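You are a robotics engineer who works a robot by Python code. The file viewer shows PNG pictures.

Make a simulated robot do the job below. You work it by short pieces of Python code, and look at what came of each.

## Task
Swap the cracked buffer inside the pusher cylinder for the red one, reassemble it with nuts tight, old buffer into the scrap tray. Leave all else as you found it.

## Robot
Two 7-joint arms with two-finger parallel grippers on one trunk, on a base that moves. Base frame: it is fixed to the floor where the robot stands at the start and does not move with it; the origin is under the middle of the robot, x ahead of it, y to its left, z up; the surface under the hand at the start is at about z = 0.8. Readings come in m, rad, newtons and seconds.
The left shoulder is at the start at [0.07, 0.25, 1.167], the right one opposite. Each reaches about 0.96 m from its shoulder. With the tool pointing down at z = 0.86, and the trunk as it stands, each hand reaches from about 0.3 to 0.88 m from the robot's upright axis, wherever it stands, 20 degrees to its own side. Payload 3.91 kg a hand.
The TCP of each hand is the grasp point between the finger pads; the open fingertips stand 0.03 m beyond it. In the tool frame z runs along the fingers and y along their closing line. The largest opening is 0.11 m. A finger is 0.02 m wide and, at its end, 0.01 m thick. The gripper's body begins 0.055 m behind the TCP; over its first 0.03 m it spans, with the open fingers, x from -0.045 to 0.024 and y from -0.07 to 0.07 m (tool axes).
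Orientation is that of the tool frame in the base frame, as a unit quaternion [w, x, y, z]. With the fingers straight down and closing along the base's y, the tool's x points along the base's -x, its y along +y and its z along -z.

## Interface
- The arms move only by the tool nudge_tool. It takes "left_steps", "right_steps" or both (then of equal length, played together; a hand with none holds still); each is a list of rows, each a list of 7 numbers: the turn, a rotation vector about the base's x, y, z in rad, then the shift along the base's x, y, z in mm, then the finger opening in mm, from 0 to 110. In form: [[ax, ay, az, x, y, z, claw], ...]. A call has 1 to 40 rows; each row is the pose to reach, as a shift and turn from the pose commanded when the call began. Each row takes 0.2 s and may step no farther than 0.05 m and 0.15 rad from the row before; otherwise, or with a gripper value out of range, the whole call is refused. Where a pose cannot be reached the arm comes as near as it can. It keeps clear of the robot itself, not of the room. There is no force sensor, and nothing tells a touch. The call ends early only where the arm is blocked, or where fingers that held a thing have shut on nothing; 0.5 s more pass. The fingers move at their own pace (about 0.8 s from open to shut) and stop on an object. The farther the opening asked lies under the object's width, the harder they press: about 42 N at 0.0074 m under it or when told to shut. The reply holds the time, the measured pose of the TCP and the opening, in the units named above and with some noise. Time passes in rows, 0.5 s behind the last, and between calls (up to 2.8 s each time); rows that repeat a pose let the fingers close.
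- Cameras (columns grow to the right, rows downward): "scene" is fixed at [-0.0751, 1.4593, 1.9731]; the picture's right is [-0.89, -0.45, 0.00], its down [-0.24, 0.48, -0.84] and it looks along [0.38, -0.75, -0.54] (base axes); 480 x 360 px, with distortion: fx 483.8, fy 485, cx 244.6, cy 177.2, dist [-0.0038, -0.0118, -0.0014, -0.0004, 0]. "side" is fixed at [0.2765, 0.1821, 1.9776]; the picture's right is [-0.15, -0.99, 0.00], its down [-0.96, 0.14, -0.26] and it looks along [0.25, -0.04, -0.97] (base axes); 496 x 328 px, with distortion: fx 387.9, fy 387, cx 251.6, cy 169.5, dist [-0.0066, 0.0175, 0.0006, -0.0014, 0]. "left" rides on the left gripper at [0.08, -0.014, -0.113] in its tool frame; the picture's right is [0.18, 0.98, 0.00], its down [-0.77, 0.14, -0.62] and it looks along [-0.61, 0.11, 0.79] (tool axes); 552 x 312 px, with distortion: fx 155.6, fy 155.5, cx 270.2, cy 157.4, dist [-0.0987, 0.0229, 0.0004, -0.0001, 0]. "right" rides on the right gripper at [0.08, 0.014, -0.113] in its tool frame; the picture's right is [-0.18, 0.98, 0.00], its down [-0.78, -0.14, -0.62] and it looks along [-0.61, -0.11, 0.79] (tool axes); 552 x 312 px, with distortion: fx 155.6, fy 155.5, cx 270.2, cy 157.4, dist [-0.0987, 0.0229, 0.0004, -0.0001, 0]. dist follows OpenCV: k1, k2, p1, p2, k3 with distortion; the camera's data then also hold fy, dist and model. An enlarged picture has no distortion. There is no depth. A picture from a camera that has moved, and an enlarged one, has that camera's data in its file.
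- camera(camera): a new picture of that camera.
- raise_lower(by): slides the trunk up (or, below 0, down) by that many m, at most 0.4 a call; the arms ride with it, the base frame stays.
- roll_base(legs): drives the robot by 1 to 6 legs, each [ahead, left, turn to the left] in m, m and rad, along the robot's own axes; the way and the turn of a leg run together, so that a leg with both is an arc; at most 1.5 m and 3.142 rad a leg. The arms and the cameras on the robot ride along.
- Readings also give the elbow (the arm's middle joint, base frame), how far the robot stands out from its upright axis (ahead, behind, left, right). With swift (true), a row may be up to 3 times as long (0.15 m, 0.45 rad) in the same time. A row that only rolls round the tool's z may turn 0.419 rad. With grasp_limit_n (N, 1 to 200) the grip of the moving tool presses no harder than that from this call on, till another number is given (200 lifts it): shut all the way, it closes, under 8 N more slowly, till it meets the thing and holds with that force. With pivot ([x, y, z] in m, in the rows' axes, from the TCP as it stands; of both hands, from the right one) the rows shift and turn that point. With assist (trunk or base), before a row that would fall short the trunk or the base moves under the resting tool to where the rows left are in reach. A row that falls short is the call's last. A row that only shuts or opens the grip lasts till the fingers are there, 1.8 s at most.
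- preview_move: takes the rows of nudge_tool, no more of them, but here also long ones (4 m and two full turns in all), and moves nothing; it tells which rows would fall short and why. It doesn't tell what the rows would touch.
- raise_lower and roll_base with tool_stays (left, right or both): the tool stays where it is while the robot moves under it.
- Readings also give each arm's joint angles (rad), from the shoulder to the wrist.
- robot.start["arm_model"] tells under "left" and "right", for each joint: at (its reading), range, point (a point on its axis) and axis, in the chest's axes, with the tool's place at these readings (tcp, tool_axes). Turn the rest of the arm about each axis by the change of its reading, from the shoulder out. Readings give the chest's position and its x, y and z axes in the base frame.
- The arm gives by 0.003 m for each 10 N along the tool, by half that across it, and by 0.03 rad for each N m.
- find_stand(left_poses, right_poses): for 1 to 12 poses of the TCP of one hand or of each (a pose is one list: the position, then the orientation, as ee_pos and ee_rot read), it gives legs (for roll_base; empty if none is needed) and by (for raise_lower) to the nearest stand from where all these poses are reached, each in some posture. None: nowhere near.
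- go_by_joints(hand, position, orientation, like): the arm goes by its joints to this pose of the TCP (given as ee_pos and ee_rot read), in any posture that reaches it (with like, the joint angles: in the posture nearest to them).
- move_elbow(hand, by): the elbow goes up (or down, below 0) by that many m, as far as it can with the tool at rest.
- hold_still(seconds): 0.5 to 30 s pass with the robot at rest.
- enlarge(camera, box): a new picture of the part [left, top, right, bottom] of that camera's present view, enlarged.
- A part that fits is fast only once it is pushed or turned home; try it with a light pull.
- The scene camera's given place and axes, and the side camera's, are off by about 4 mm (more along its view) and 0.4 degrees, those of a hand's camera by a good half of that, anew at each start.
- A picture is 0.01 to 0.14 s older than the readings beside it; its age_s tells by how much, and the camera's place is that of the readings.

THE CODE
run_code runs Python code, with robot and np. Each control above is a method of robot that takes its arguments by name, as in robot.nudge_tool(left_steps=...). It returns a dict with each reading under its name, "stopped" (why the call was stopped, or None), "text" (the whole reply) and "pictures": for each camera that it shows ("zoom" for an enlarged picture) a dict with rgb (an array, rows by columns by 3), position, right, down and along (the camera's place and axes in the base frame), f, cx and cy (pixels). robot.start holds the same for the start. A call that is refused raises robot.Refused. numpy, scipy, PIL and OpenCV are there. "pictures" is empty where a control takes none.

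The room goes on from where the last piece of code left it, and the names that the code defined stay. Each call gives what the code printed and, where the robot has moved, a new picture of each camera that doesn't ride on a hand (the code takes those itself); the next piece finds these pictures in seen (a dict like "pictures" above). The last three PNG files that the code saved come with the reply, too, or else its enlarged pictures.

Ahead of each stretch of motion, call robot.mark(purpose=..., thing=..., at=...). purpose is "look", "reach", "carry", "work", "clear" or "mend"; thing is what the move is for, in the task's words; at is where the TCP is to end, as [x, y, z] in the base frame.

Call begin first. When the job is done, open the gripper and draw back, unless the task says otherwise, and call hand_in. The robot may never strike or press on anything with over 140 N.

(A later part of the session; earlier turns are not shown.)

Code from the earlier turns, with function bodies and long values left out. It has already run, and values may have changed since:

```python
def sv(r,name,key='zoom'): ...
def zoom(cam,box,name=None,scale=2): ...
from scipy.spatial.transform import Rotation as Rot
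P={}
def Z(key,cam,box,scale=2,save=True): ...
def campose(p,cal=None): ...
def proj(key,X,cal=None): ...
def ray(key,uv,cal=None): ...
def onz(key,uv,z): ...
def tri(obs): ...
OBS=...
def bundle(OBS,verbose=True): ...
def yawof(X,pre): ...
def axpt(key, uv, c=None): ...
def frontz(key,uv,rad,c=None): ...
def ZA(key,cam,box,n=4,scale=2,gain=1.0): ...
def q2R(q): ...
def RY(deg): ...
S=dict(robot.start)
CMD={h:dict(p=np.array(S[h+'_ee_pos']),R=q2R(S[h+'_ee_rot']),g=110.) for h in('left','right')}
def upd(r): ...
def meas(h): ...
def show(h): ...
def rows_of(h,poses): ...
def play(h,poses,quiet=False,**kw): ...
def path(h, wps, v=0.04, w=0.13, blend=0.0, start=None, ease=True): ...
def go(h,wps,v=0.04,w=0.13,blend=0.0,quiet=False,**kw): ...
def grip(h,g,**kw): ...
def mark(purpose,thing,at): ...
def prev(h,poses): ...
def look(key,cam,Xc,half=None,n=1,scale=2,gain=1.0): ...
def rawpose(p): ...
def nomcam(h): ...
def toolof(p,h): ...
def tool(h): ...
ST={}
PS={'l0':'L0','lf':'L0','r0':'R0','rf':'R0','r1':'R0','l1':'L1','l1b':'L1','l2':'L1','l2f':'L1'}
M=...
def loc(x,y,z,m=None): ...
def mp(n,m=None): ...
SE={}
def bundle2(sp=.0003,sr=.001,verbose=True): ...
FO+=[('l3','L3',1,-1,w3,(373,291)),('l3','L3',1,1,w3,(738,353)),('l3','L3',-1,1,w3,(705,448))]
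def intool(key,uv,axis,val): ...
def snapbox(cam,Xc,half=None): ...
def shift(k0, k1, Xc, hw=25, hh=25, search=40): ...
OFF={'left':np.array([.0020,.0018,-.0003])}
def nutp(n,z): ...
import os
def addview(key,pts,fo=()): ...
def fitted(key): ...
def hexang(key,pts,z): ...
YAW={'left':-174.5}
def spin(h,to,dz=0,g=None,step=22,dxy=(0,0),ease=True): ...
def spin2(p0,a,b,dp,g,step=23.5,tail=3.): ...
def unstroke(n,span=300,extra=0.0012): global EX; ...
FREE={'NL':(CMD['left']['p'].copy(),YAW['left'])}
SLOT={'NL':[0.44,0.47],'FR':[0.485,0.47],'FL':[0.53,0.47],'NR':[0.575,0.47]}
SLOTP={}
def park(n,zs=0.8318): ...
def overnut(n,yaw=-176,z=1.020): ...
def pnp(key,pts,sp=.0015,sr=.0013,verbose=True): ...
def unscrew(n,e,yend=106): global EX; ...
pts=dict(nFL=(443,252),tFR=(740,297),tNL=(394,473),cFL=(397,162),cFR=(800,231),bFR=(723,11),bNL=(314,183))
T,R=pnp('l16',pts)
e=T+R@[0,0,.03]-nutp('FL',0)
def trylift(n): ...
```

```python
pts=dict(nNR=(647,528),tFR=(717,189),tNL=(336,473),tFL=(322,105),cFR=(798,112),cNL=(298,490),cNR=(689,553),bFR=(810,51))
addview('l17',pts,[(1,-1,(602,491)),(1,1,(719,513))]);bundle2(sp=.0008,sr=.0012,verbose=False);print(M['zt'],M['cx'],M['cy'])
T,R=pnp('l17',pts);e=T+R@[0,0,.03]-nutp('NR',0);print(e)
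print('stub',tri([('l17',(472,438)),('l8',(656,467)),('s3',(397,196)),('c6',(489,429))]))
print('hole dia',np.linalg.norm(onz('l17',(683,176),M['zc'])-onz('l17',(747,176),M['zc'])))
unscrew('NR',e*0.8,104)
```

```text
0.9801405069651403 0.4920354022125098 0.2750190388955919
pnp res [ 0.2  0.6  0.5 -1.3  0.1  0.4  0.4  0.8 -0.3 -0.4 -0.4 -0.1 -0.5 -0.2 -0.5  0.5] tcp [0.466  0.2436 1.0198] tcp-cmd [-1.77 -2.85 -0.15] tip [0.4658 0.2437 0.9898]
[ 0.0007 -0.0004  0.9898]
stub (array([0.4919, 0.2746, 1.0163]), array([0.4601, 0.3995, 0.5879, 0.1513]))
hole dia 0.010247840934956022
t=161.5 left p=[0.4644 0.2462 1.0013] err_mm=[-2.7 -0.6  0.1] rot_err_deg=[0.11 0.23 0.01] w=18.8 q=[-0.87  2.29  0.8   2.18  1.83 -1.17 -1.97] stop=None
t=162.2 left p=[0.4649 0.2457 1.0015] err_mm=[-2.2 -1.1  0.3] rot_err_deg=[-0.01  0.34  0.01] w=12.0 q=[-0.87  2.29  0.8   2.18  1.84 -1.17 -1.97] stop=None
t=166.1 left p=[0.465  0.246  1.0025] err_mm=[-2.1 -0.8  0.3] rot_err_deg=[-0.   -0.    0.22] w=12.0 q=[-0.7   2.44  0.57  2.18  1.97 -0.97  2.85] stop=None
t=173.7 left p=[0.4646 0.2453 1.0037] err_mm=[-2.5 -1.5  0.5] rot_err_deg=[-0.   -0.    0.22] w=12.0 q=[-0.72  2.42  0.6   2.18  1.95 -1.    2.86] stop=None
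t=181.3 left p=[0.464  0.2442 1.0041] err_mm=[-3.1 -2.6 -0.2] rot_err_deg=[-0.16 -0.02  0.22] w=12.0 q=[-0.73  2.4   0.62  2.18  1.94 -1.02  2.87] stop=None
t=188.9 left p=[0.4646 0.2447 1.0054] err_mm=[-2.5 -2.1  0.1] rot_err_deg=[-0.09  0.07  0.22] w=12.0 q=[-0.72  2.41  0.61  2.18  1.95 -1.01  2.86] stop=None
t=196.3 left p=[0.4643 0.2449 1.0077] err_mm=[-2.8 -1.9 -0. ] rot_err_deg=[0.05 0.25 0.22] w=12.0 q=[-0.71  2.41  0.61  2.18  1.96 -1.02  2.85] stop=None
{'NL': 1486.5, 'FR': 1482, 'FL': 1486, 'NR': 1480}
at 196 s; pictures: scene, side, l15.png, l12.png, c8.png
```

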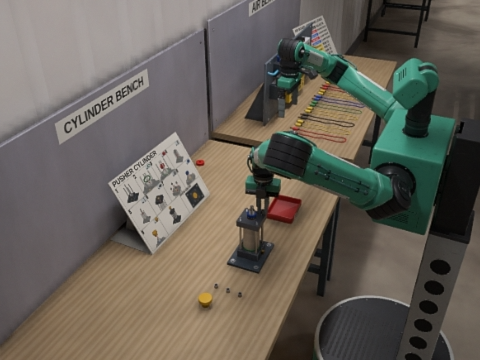

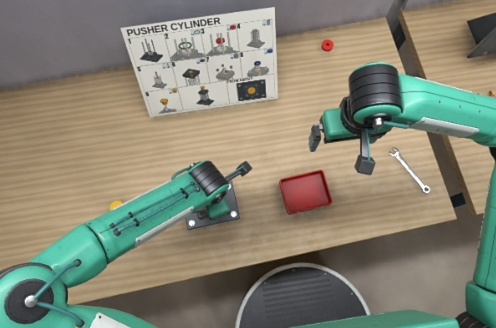

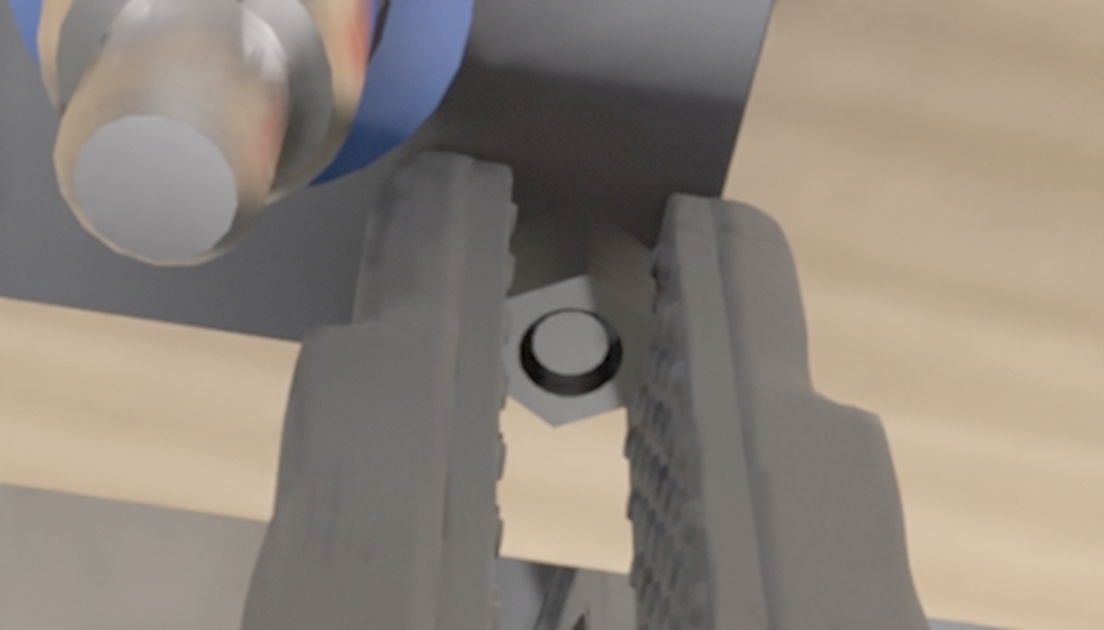

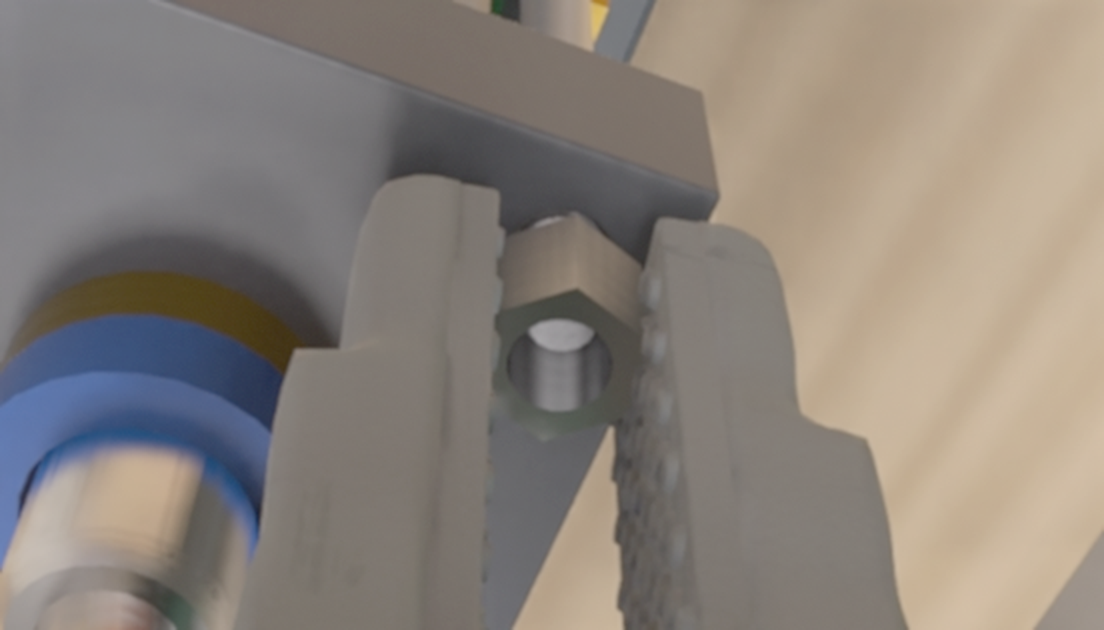

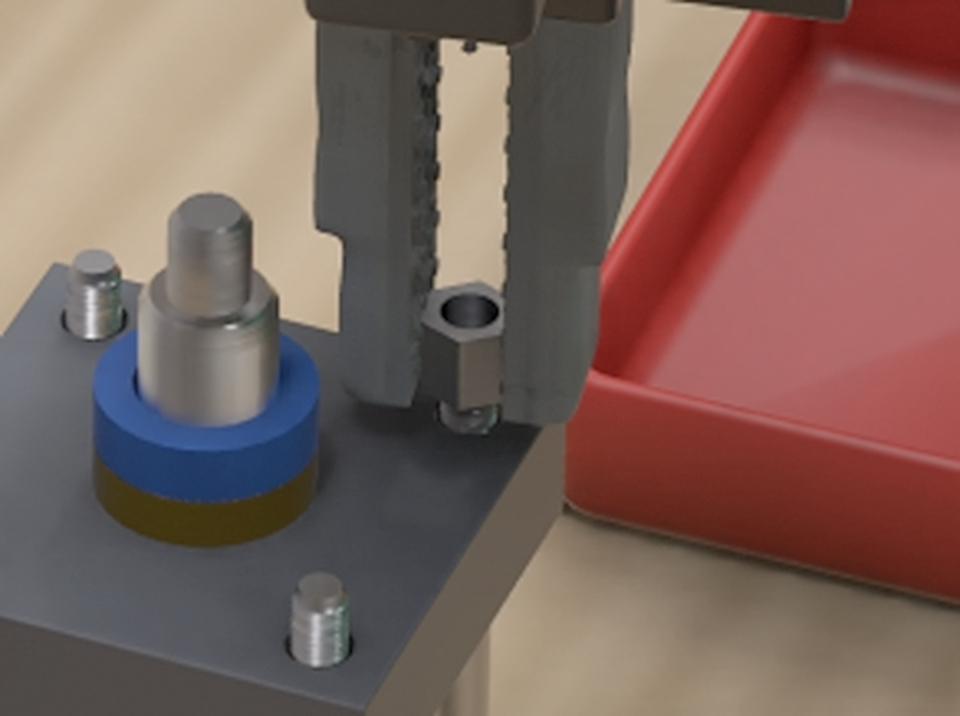

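```python
z1=axpt('c8',(469,311),nutp('NR',0));print(z1)
FREE['NR']=(CMD['left']['p'].copy(),YAW['left'])
if z1[0]>0.9877 or trylift('NR'):
    park('NR');look('l13','left',SLOTP['NR']-[0,0,.025],46,n=2,gain=1.5)
    C=np.array([M['cx'],M['cy']]);OFF['left']=np.array([.0021,.0017,0])
    s=CMD['left']['p'];tgt=np.array([0.4919,0.2746,1.058])+OFF['left']
    mark('clear','nut',s+[0,0,0.03]);grip('left',22,quiet=True)
    mark('reach','piston rod',tgt)
    go('left',[(s+[0,0,0.03],None,22),([s[0]-.01,s[1]-0.02,1.03],None,30),([0.52,0.36,1.09],RY(4),32),([*tgt[:2],1.085],None,32),(tgt,None,32)],blend=1.0);YAW['left']=4
    look('c8','scene',SLOTP['FL']-[0,0,.025]);look('l18','left',loc(0.0,0,0.97),85,gain=1.4)
print(FREE)
```

```text
(np.float64(0.988), np.float64(0.34))
t=200.4 left p=[0.5713 0.4679 0.8316] err_mm=[-3.7 -2.1 -0.2] rot_err_deg=[ 0.   -0.11 -0.11] w=12.0 q=[-1.09  2.24  0.41  1.62  1.92 -0.82  0.4 ] stop=None
t=204.1 left p=[0.4925 0.2739 1.0581] err_mm=[-1.5 -2.4  0.1] rot_err_deg=[-0.12  0.11  0.01] w=30.7 q=[-0.65  2.34  0.64  2.08  2.04 -1.16  0.96] stop=None
{'NL': (array([0.4638, 0.3045, 1.0079]), 112), 'FR': (array([0.5251, 0.25  , 1.0077]), 106), 'FL': (array([0.5205, 0.3068, 1.0078]), 110), 'NR': (array([0.4671, 0.2468, 1.0077]), 104)}
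at 204 s; pictures: scene, side, l13.png, c8.png, l18.png
```

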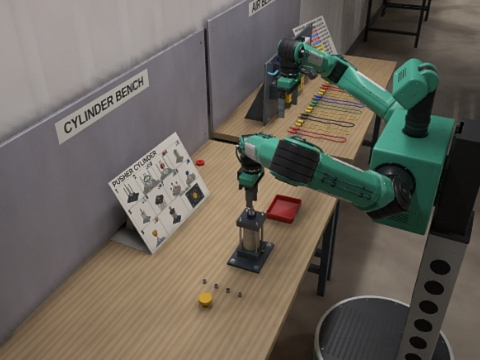

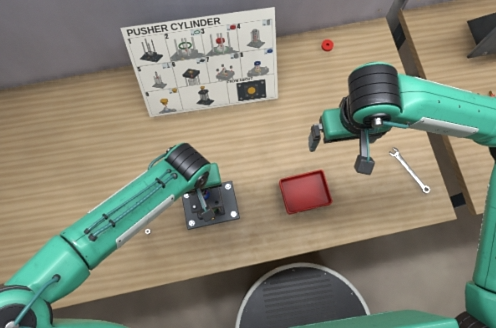

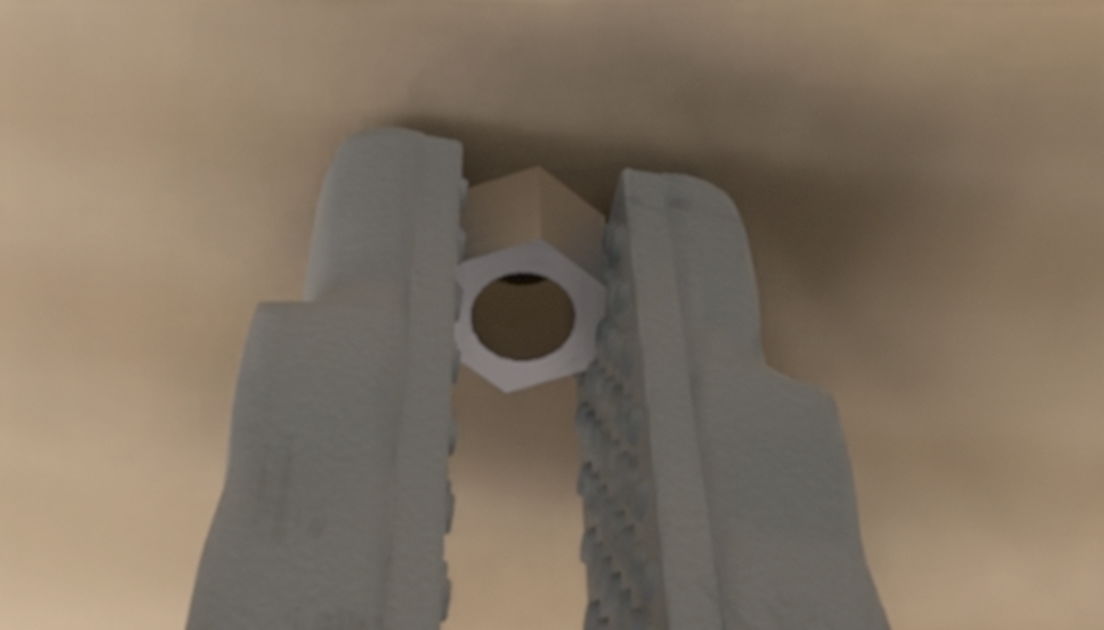

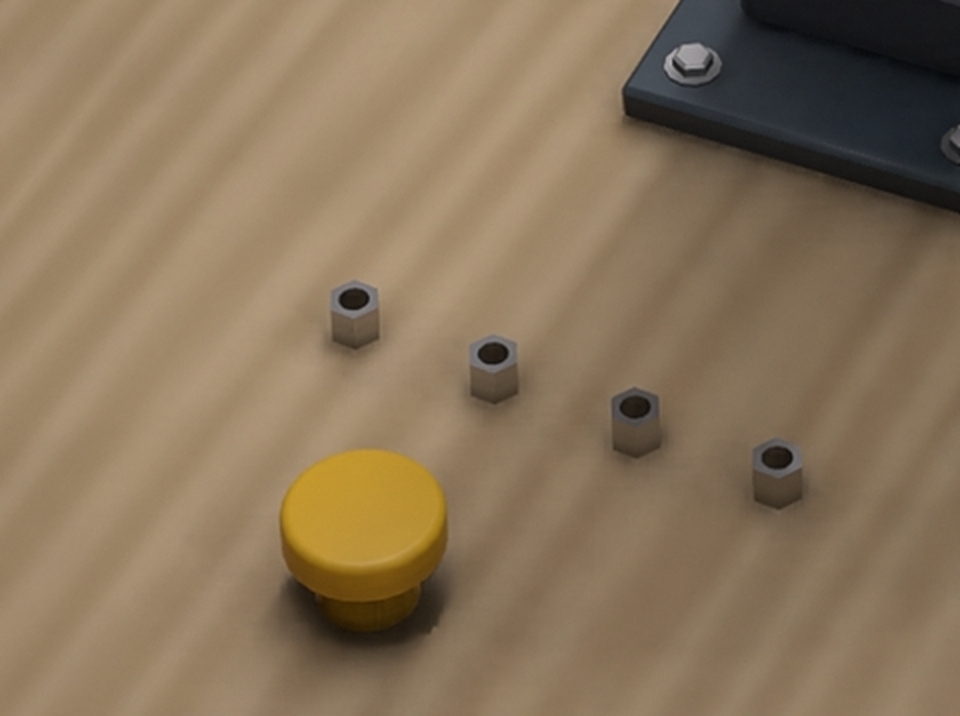

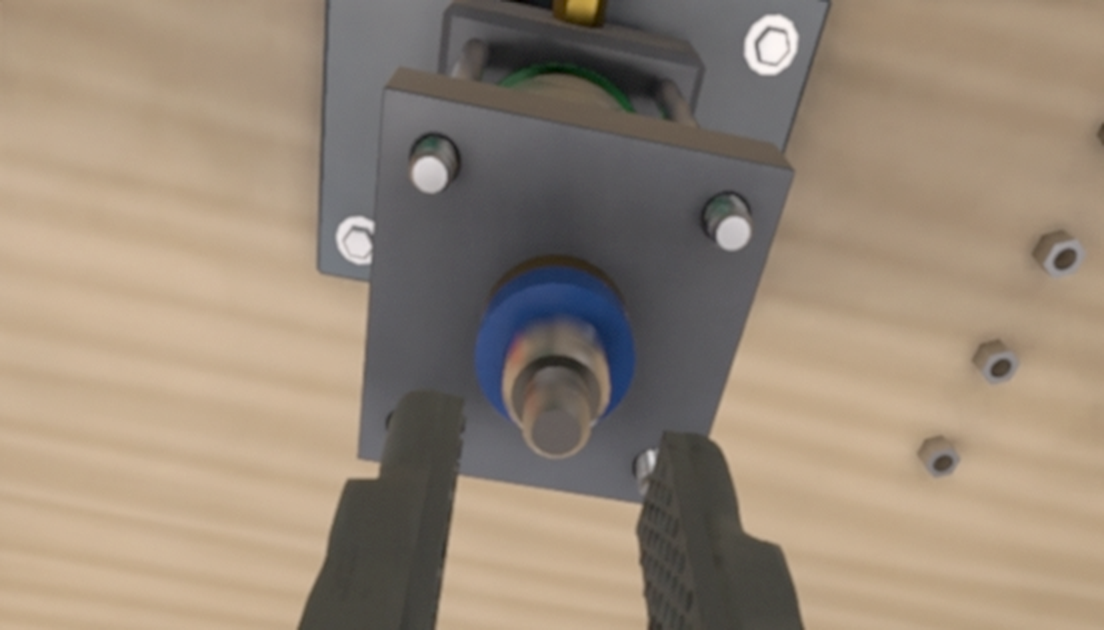

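```python
P['cnuts']=P['c8']
T,R=pnp('l18',dict(tNR=(429,176),tNL=(733,234),cNR=(385,86),cNL=(794,170),cFR=(359,457),bNL=(772,46),bFR=(358,242)))
e=T+R@[0,0,.03]-np.array([*C,0]);print(e)
p=CMD['left']['p']-[e[0],e[1],0];tgt=np.array([p[0],p[1],1.0185])
mark('reach','piston rod',tgt)
go('left',[(tgt+[0,0,.02],None,30),(tgt,None,30)],v=0.02)
grip('left',0);ROD_GRIP=CMD['left']['p'].copy()
look('l19','left',loc(0.0,0,0.98),95,gain=1.4)
tgt=ROD_GRIP+[0,0,0.070]
mark('work','piston with cap',tgt)
pp=path('left',[(ROD_GRIP+[0,0,0.054],None,0)],v=0.014,ease=False);pp+=path('left',[(tgt,None,0)],v=0.004,start=pp[-1],ease=False)
play('left',pp)
look('l20','left',loc(0.0,0,0.99),85,gain=1.4);look('c9','scene',[*C,0.97],55,gain=1.4)
```

```text
pnp res [ 1.3 -1.4 -0.1 -1.3 -0.9  1.7  0.4  0.2 -0.8  0.7 -0.4  0.3  0.4  0.2] tcp [0.4921 0.2747 1.0573] tcp-cmd [-1.94 -1.65 -0.73] tip [0.4921 0.2746 1.0273]
[ 0.     -0.0004  1.0273]
t=205.5 left p=[0.4918 0.2752 1.0182] err_mm=[-2.2 -1.5 -0.3] rot_err_deg=[-0.11 -0.    0.01] w=30.7 q=[-0.71  2.35  0.6   2.09  1.97 -1.08  0.98] stop=None
t=206.1 left p=[0.4922 0.2753 1.0181] err_mm=[-1.8 -1.4 -0.4] rot_err_deg=[-0.11 -0.    0.01] w=19.1 q=[-0.71  2.35  0.6   2.09  1.97 -1.08  0.98] stop=None
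t=208.3 left p=[0.491  0.2757 1.0879] err_mm=[-3.  -1.  -0.6] rot_err_deg=[-0.23  0.11  0.01] w=19.1 q=[-0.59  2.34  0.65  2.06  2.1  -1.22  0.92] stop=None
at 208 s; pictures: scene, side, l19.png, l20.png, c9.png
```

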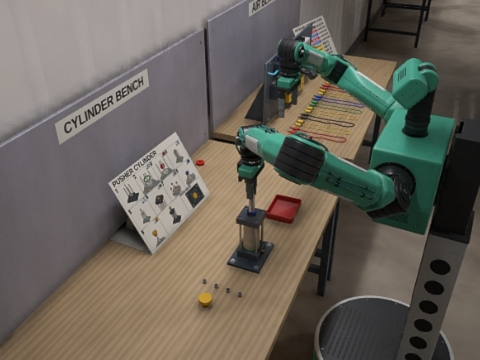

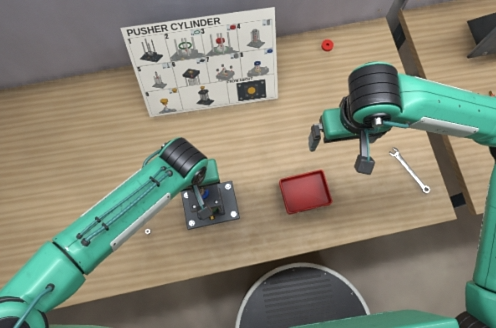

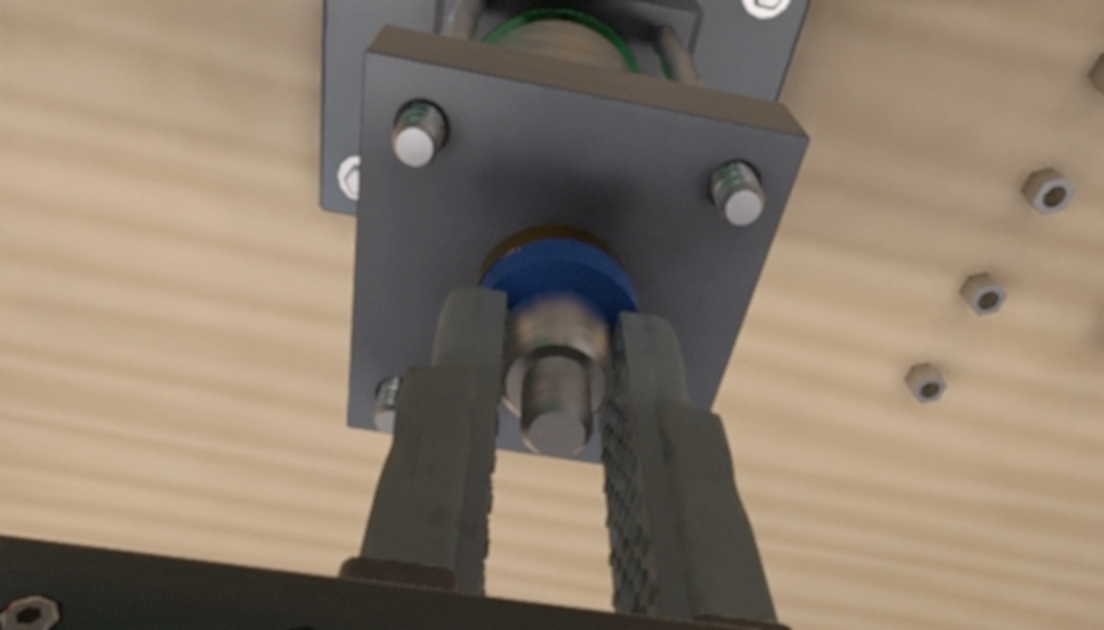

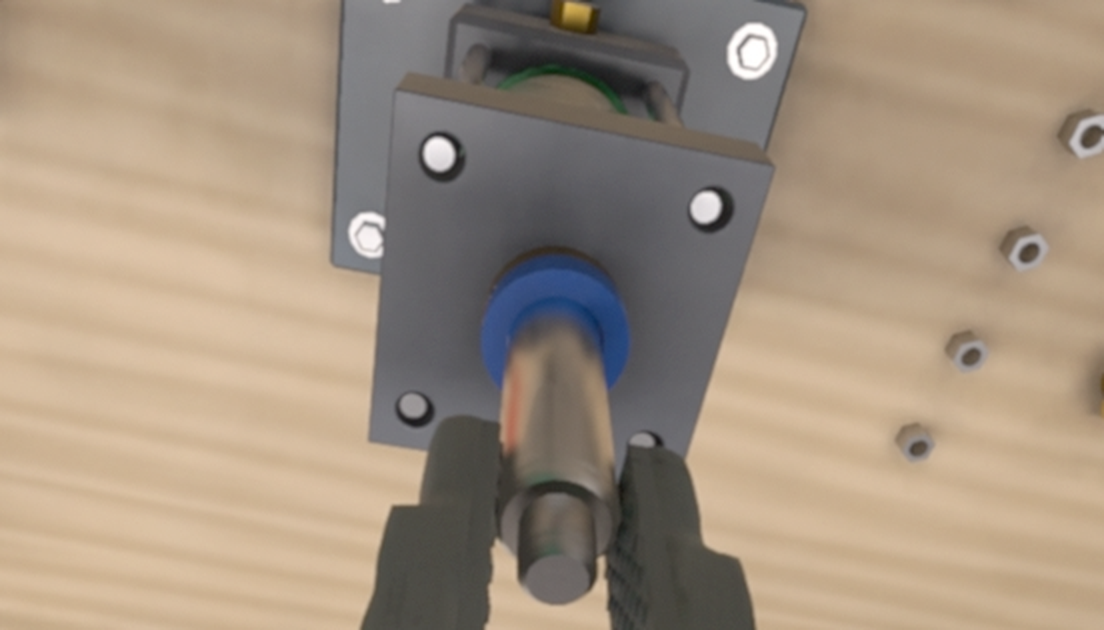

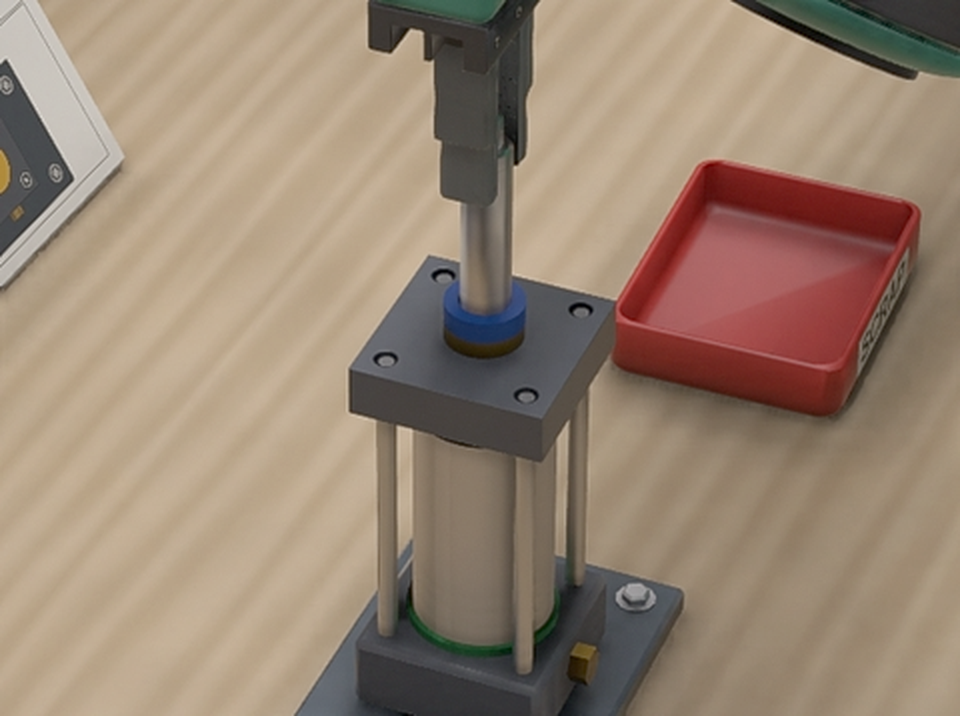

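```python
LBOX=[190,35,362,132];ZA('lref','left',LBOX,2)
HOLD=np.array([0.50,0.53,1.20])
mark('carry','piston with cap and ring',HOLD)
pp=path('left',[(ROD_GRIP+[0,0,0.10],None,0)],v=0.007,ease=False)
pp+=path('left',[(ROD_GRIP+[0,0,0.165],None,0),(HOLD,None,0)],v=0.025,blend=1.2,start=pp[-1])
play('left',pp)
ZA('l21','left',LBOX,2,gain=1.3);look('c9','scene',[*C,0.92],45,gain=1.4);Z('s4','side',[170,172,252,234])
```

```text
t=213.3 left p=[0.4976 0.5291 1.1996] err_mm=[-2.4 -0.9 -0.4] rot_err_deg=[0.11 0.   0.01] w=19.1 q=[-0.3   1.99  0.54  1.65  1.98 -1.73  0.36] stop=None
at 213 s; pictures: scene, side, l21.png, c9.png, s4.png
```

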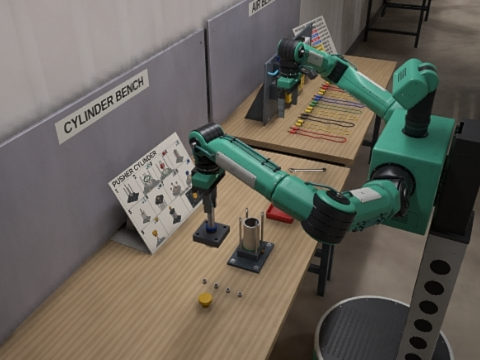

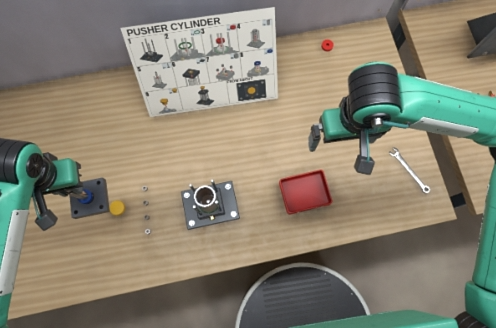

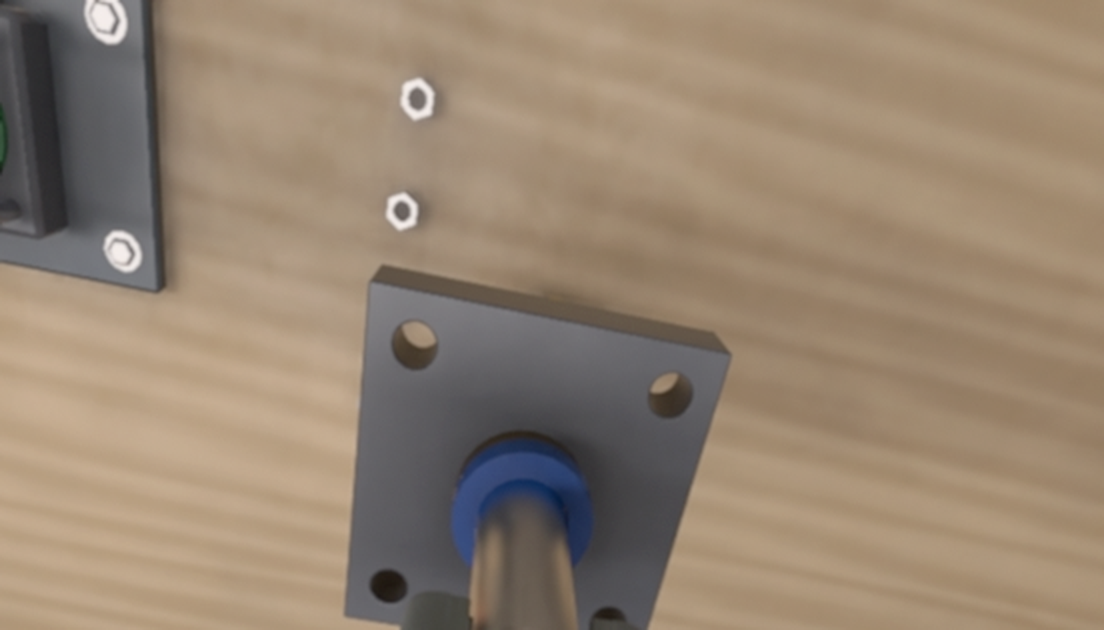

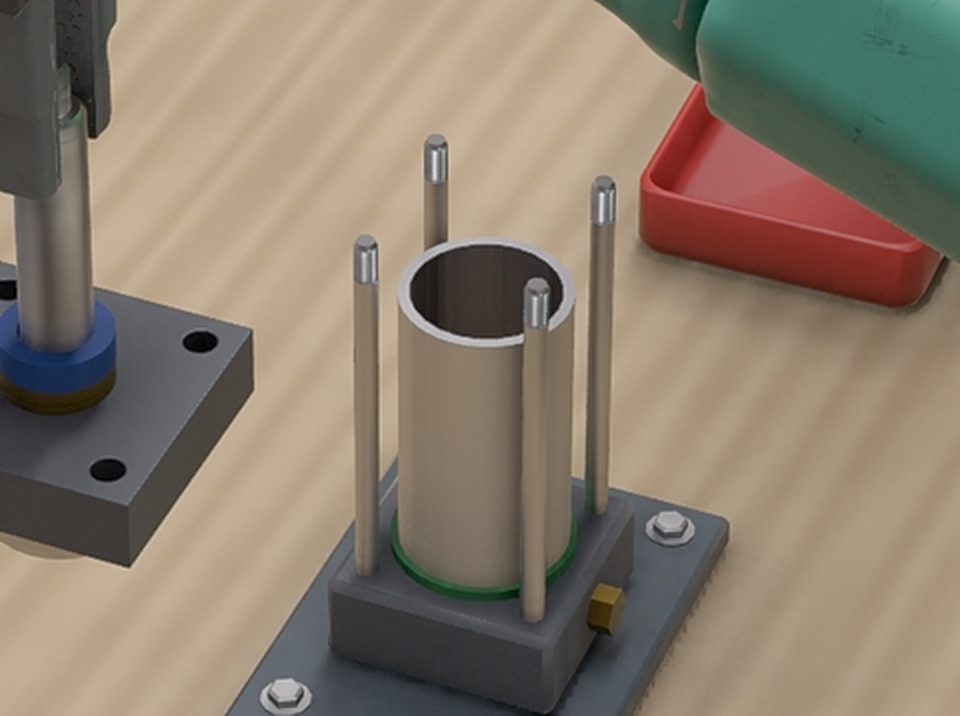

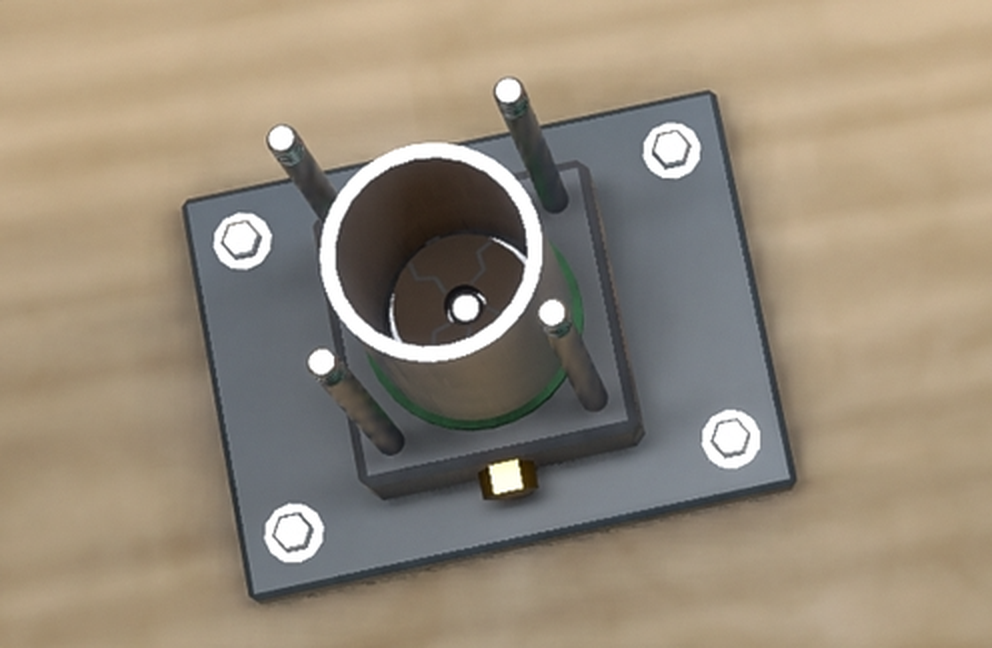

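```python
for n,uv in dict(tFL=(280.5,138),tFR=(508,90.5),tNL=(321,361.5),tNR=(551.5,312)).items():OBS[n].append(('s4',uv)) if n in OBS else OBS.update({n:[('s4',uv)]})
P['c10']=P['c9']
for n,uv in dict(tFL=(365,241),tFR=(435,140),tNL=(537,284),tNR=(603,181)).items():OBS[n].append(('c10',uv))
print('tube top',axpt('c10',(398,293)),axpt('c10',(576,293)),axpt('c10',(411,292)),axpt('c10',(563,292)),onz('s4',(432,251),.9485),'peg',axpt('s4',(465,307)))
OFF['right']=np.zeros(3)
tgt=np.array([*C,1.03])
pp=path('right',[([0.495,0.20,1.13],RY(-76),76),([*C,1.08],RY(-86),72),(tgt,None,72)],blend=1.0,w=0.145)
print(prev('right',pp))
mark('reach','cylinder tube',tgt)
r=play('right',pp);YAW['right']=-86;print(S['right_elbow']);show('left')
look('r2','right',[*C,0.93],105,gain=1.3);look('c11','scene',[*C,0.98],40,gain=1.4)
```

```text
tube top (np.float64(0.9471), np.float64(27.94)) (np.float64(0.948), np.float64(29.13)) (np.float64(0.9475), np.float64(23.77)) (np.float64(0.9482), np.float64(24.96)) [0.4915 0.2746 0.9485] peg (np.float64(0.8641), np.float64(0.07))
every row is in reach
t=217.5 right p=[0.4906 0.2724 1.0294] err_mm=[-1.4 -2.6 -0.6] rot_err_deg=[-0.48 -0.18 -0.03] w=73.1 q=[ 1.88 -0.36 -1.78  1.15 -1.18  1.42 -0.19] stop=None
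[0.4222, -0.0926, 1.2718]
t=217.5 left p=[0.4975 0.5289 1.1998] err_mm=[-2.5 -1.1 -0.2] rot_err_deg=[0.11 0.   0.01] w=19.1 q=[-0.3   1.99  0.54  1.65  1.99 -1.73  0.36] stop=None
at 218 s; pictures: scene, side, r2.png, c11.png
```

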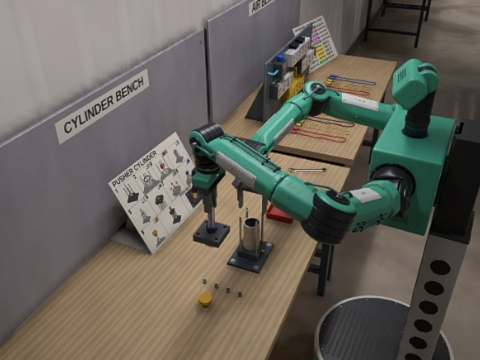

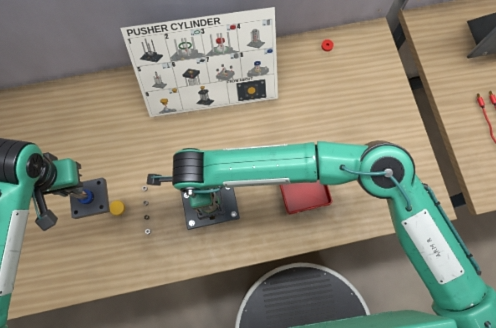

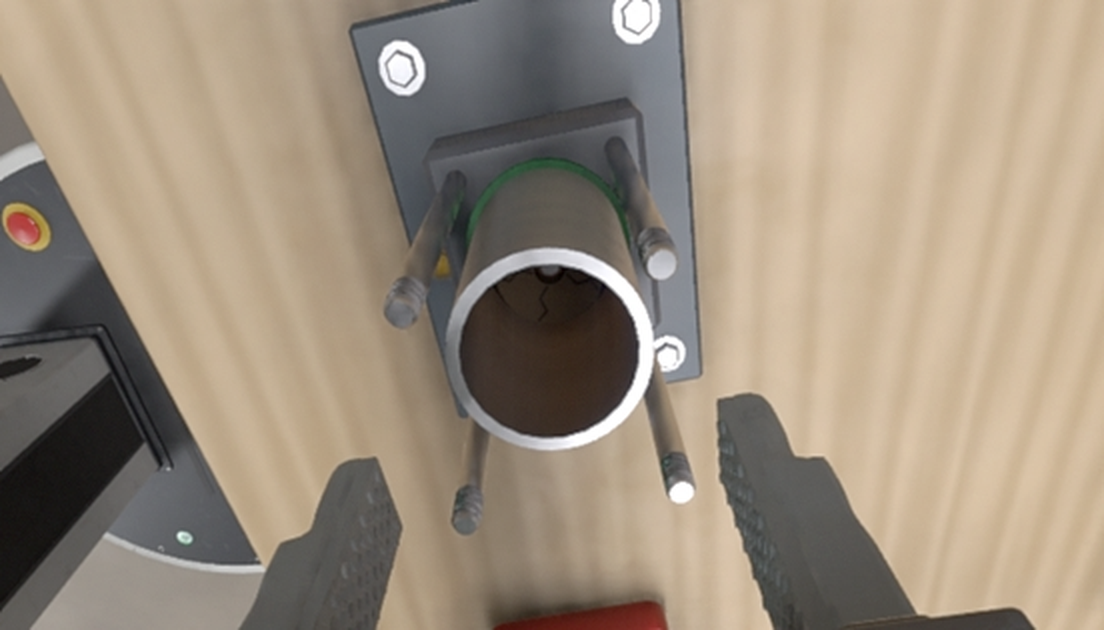

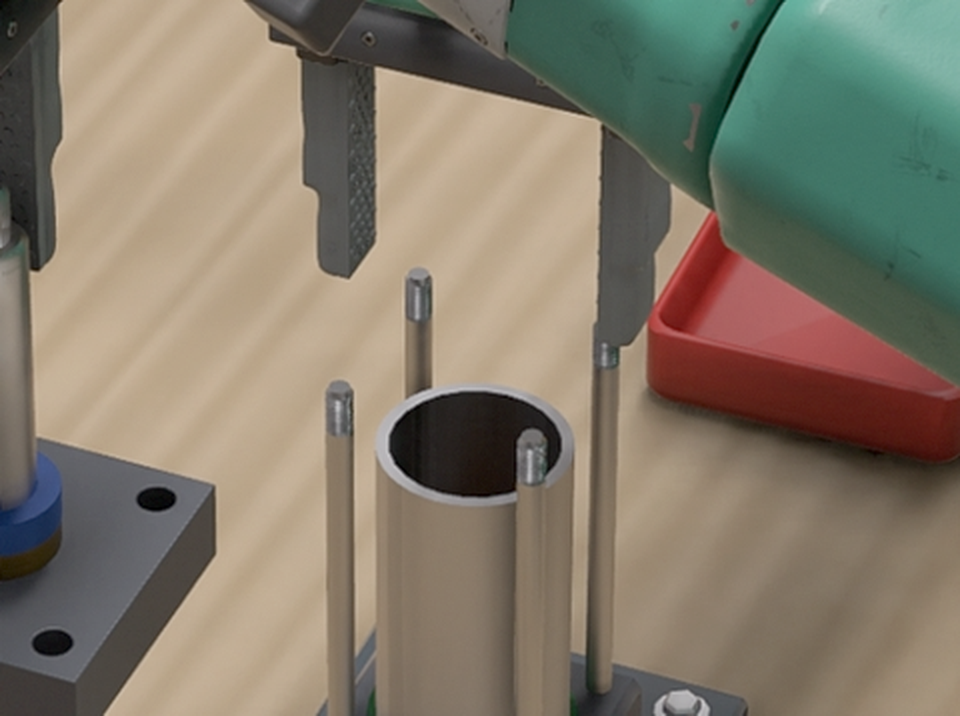

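```python
pts=dict(tNL=(401,311),tFL=(660,264),tNR=(466,521),tFR=(681,491),bNL=(401,68),bFL=(636,18),bFR=(668,354))
addview('r2',pts,[(1,-1,(376,458)),(-1,-1,(403,527)),(1,1,(718,398))])
w=S['right_gripper_width'];FO+=[('c11','R2',1,1,w,(349,278)),('c11','R2',-1,1,w,(375,243))]
bundle2(sp=.0008,sr=.0012)
T,R=pnp('r2',pts);print(R[:,2])
def circ(key,uvs,z):
    q=np.array([onz(key,uv,z)[:2] for uv in uvs]);A=np.c_[2*q,np.ones(len(q))];s=np.linalg.lstsq(A,(q**2).sum(1),rcond=None)[0];return s[:2],np.sqrt(s[2]+s[:2]@s[:2])
print(circ('s4',[(320,252),(544,250),(432,142),(432,361)],.948))
```

```text
cost 105.89638909700874 rms px 0.8066034237811154 [('cNL', 'c0', array([-0.9, -2.7])), ('cNL', 'l0', array([-2.1,  0.6])), ('bFL', 'r2', array([ 1.1, -2.2])), ('bNL', 'l6', array([-0.4, -2.3])), ('tNR', 'r2', array([-0.6,  2.3])), ('f', 'l17', array([-1.2, -2.1])), ('f', 'c11', array([-0.6, -2.6]))]
scene [-3.5726  1.5075  1.4707  0.5875 -0.2625  4.5371]
side [ 0.7414  1.9999 -1.8285 -0.1049  0.1476  5.4055]
left [ 0.8006 -0.8033 -0.7747 -1.2062 -2.652   4.1278]
right [-3.9846 -2.4945  3.378  -0.2882 -0.6125 -5.5032]
{'cx': 0.492, 'cy': 0.2752, 'yaw': 0.0678, 'zn': 0.9819, 'zc': 0.9697, 'zb': 0.8155, 'an': 0.029, 'ac': 0.0397, 'bx': 0.0434, 'by': 0.0636, 'fw': 0.0095, 'fy': 0.0009, 'fz': 0.0298, 'zt': 0.9802}
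L0 [ 0.42  0.32  0.73  0.21 -0.41  0.19]
R0 [-0.74 -1.2  -1.11  1.11 -0.52 -0.41]
L1 [-0.18  0.13 -0.4   0.7   1.07 -0.45]
L3 [ 0.02  0.04 -0.3  -0.61  0.3   0.57]
L6 [-0.46  0.62  0.56  0.16  0.08  0.72]
L8 [-0.32  0.58 -1.3  -1.07  0.38  0.14]
L9 [-1.29 -0.07 -0.3  -0.5  -0.44 -0.7 ]
L16 [ 0.43 -0.14  0.72  0.36 -0.32  0.38]
L17 [ 0.68  0.9   0.49 -0.56  1.14 -0.53]
R2 [-0.22 -0.23  0.23  0.21 -1.19  0.19]
pnp res [ 0.1  1.1  0.6 -0.9 -0.5  1.4 -0.8 -1.9  1.   1.3  0.8 -1.7 -1.4  1.4] tcp [0.4911 0.2716 1.0312] tcp-cmd [-0.95 -3.39  1.22] tip [0.4911 0.2714 1.0012]
[ 0.0018 -0.0083 -1.    ]
(array([0.4916, 0.2748]), np.float64(0.02870256915526086))
at 218 s; pictures: none, as the robot has not moved
```

```python
C=np.array([M['cx'],M['cy']])
RC=Rot.from_rotvec([np.radians(.35),np.radians(.1),0])
p=CMD['right']['p']+[0.0005,0.0030,0];tgt=np.array([p[0],p[1],0.950])
mark('reach','cylinder tube',tgt)
go('right',[(tgt+[0,0,.045],RC*RY(-86),70),(tgt,None,68)],v=0.03)
look('r3','right',[*C,0.93],130,gain=1.3)
grip('right',0);TUBE_GRIP=CMD['right']['p'].copy()
RBOX=[150,40,390,176];ZA('r4','right',RBOX,1,gain=1.3)
mark('work','cylinder tube',tgt+[0,0,.02])
go('right',[(tgt+[0,0,.02],None,0)],v=0.005)
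ZA('r5','right',RBOX,1,gain=1.3);look('c12','scene',[*C,0.90],40,gain=1.4)
```

```text
t=219.0 right p=[0.4912 0.2766 0.9501] err_mm=[-1.3 -1.4  0.1] rot_err_deg=[-0.36  0.06 -0.11] w=70.1 q=[ 1.76 -0.38 -1.87  1.15 -1.25  1.31 -0.18] stop=None
t=220.1 right p=[0.4913 0.2766 0.9506] err_mm=[-1.2 -1.4  0.6] rot_err_deg=[-0.51 -0.11 -0.11] w=56.3 q=[ 1.76 -0.38 -1.87  1.15 -1.25  1.32 -0.18] stop=None
t=221.5 right p=[0.491  0.2763 0.9714] err_mm=[-1.5 -1.7  1.4] rot_err_deg=[-0.27 -0.02 -0.11] w=56.3 q=[ 1.79 -0.37 -1.84  1.16 -1.24  1.34 -0.18] stop=None
at 222 s; pictures: scene, side, r4.png, r5.png, c12.png
```

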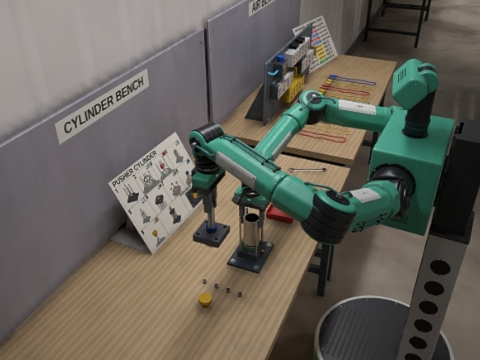

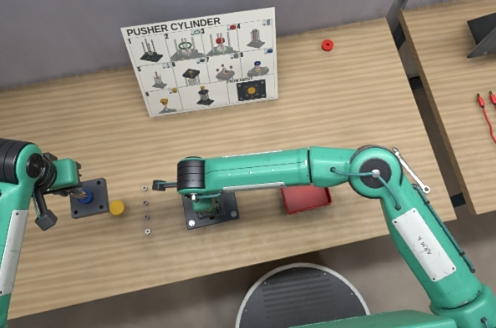

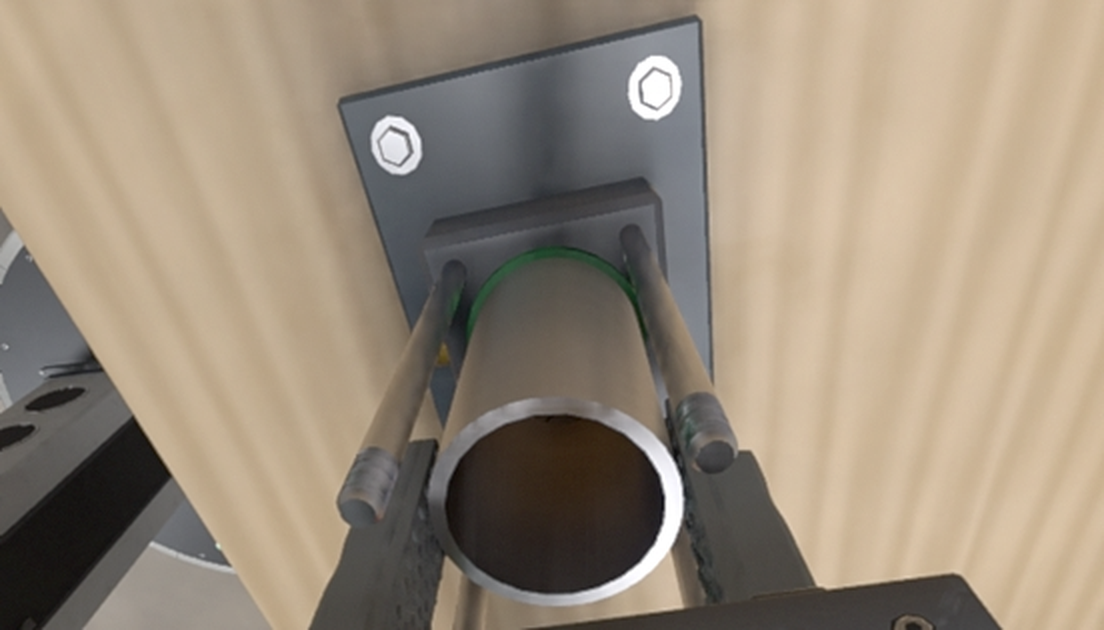

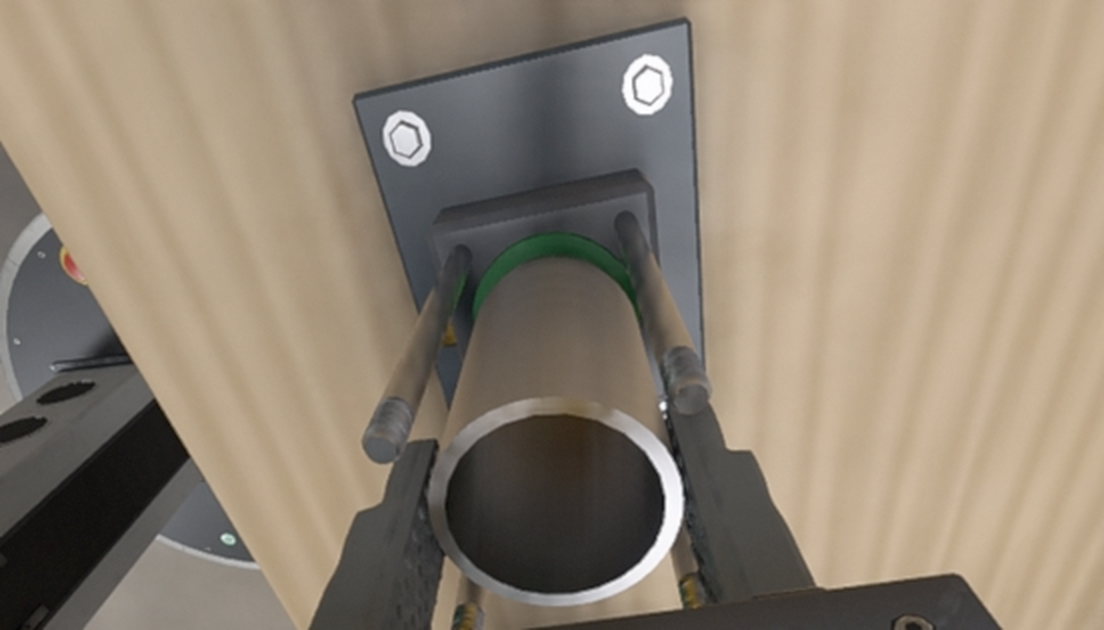

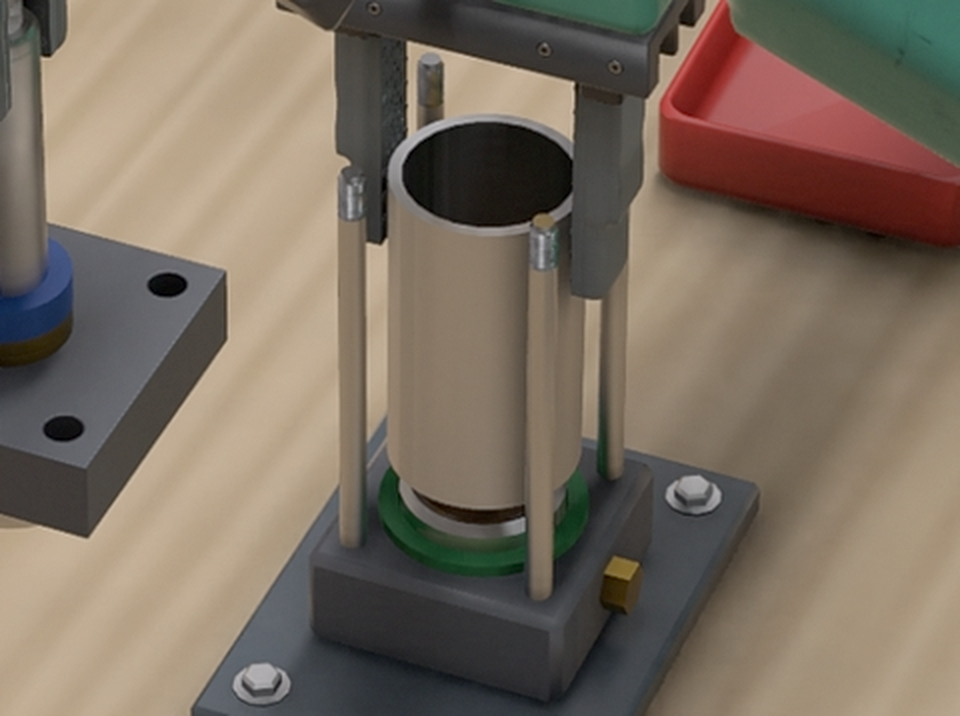

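```python
print('tube bottom now',frontz('c12',(483,510),.0287),'top',frontz('c12',(487,237),.0287))
TP=np.array([0.66,0.13,0.9015])
mark('carry','cylinder tube',TP)
pp=path('right',[(TUBE_GRIP+[0,0,.15],None,0)],v=0.03,ease=False)
pp+=path('right',[(TUBE_GRIP+[0,0,.175],None,0),([0.60,0.18,1.12],None,0),(TP+[0,0,.15],None,0),(TP+[0,0,.025],None,0)],v=0.035,blend=0.8,start=pp[-1],ease=False)
pp+=[(TP+[0,0,d],pp[-1][1],0) for d in(.012,.005,.0015,0)]
print(prev('right',pp))
play('right',pp)
ZA('r6','right',RBOX,1,gain=1.3);look('c13','scene',[*C,0.86],25,n=3,gain=1.4);look('s5','side',[*C,0.86],30,n=3,gain=1.3)
def RT(head,alpha):
    h,a=np.radians(head),np.radians(alpha);z=np.array([np.cos(h)*np.cos(a),np.sin(h)*np.cos(a),-np.sin(a)]);x=np.array([np.cos(h)*np.sin(a),np.sin(h)*np.sin(a),np.cos(a)])
    return Rot.from_matrix(np.array([x,np.cross(z,x),z]).T)
def tcp_for(pt,R,d=0.019):return np.array(pt)-R.as_matrix()[:,2]*d
HD=45+np.degrees(M['yaw']);U=np.array([np.cos(np.radians(HD)),np.sin(np.radians(HD)),0])
Rb=RT(HD,29);pb=tcp_for([*C,0.871],Rb)
pp=[(TP+[0,0,.06],CMD['right']['R'],70),(np.array([0.55,0.13,1.0]),RT(70,60),50),(pb-U*0.09+[0,0,0.03],Rb,48),(pb,Rb,48),(pb+[0,0,.14],Rb,48)]
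print(prev('right',pp))
```

```text
tube bottom now 0.8678 top 0.9676
every row is in reach
t=226.0 right p=[0.657  0.1259 0.9013] err_mm=[-3.  -4.1 -0.2] rot_err_deg=[-0.36  0.06 -0.11] w=56.3 q=[ 1.63 -0.12 -1.91  0.99 -1.32  1.31 -0.57] stop=None
every row is in reach
at 226 s; pictures: scene, side, r6.png, c13.png, s5.png
```

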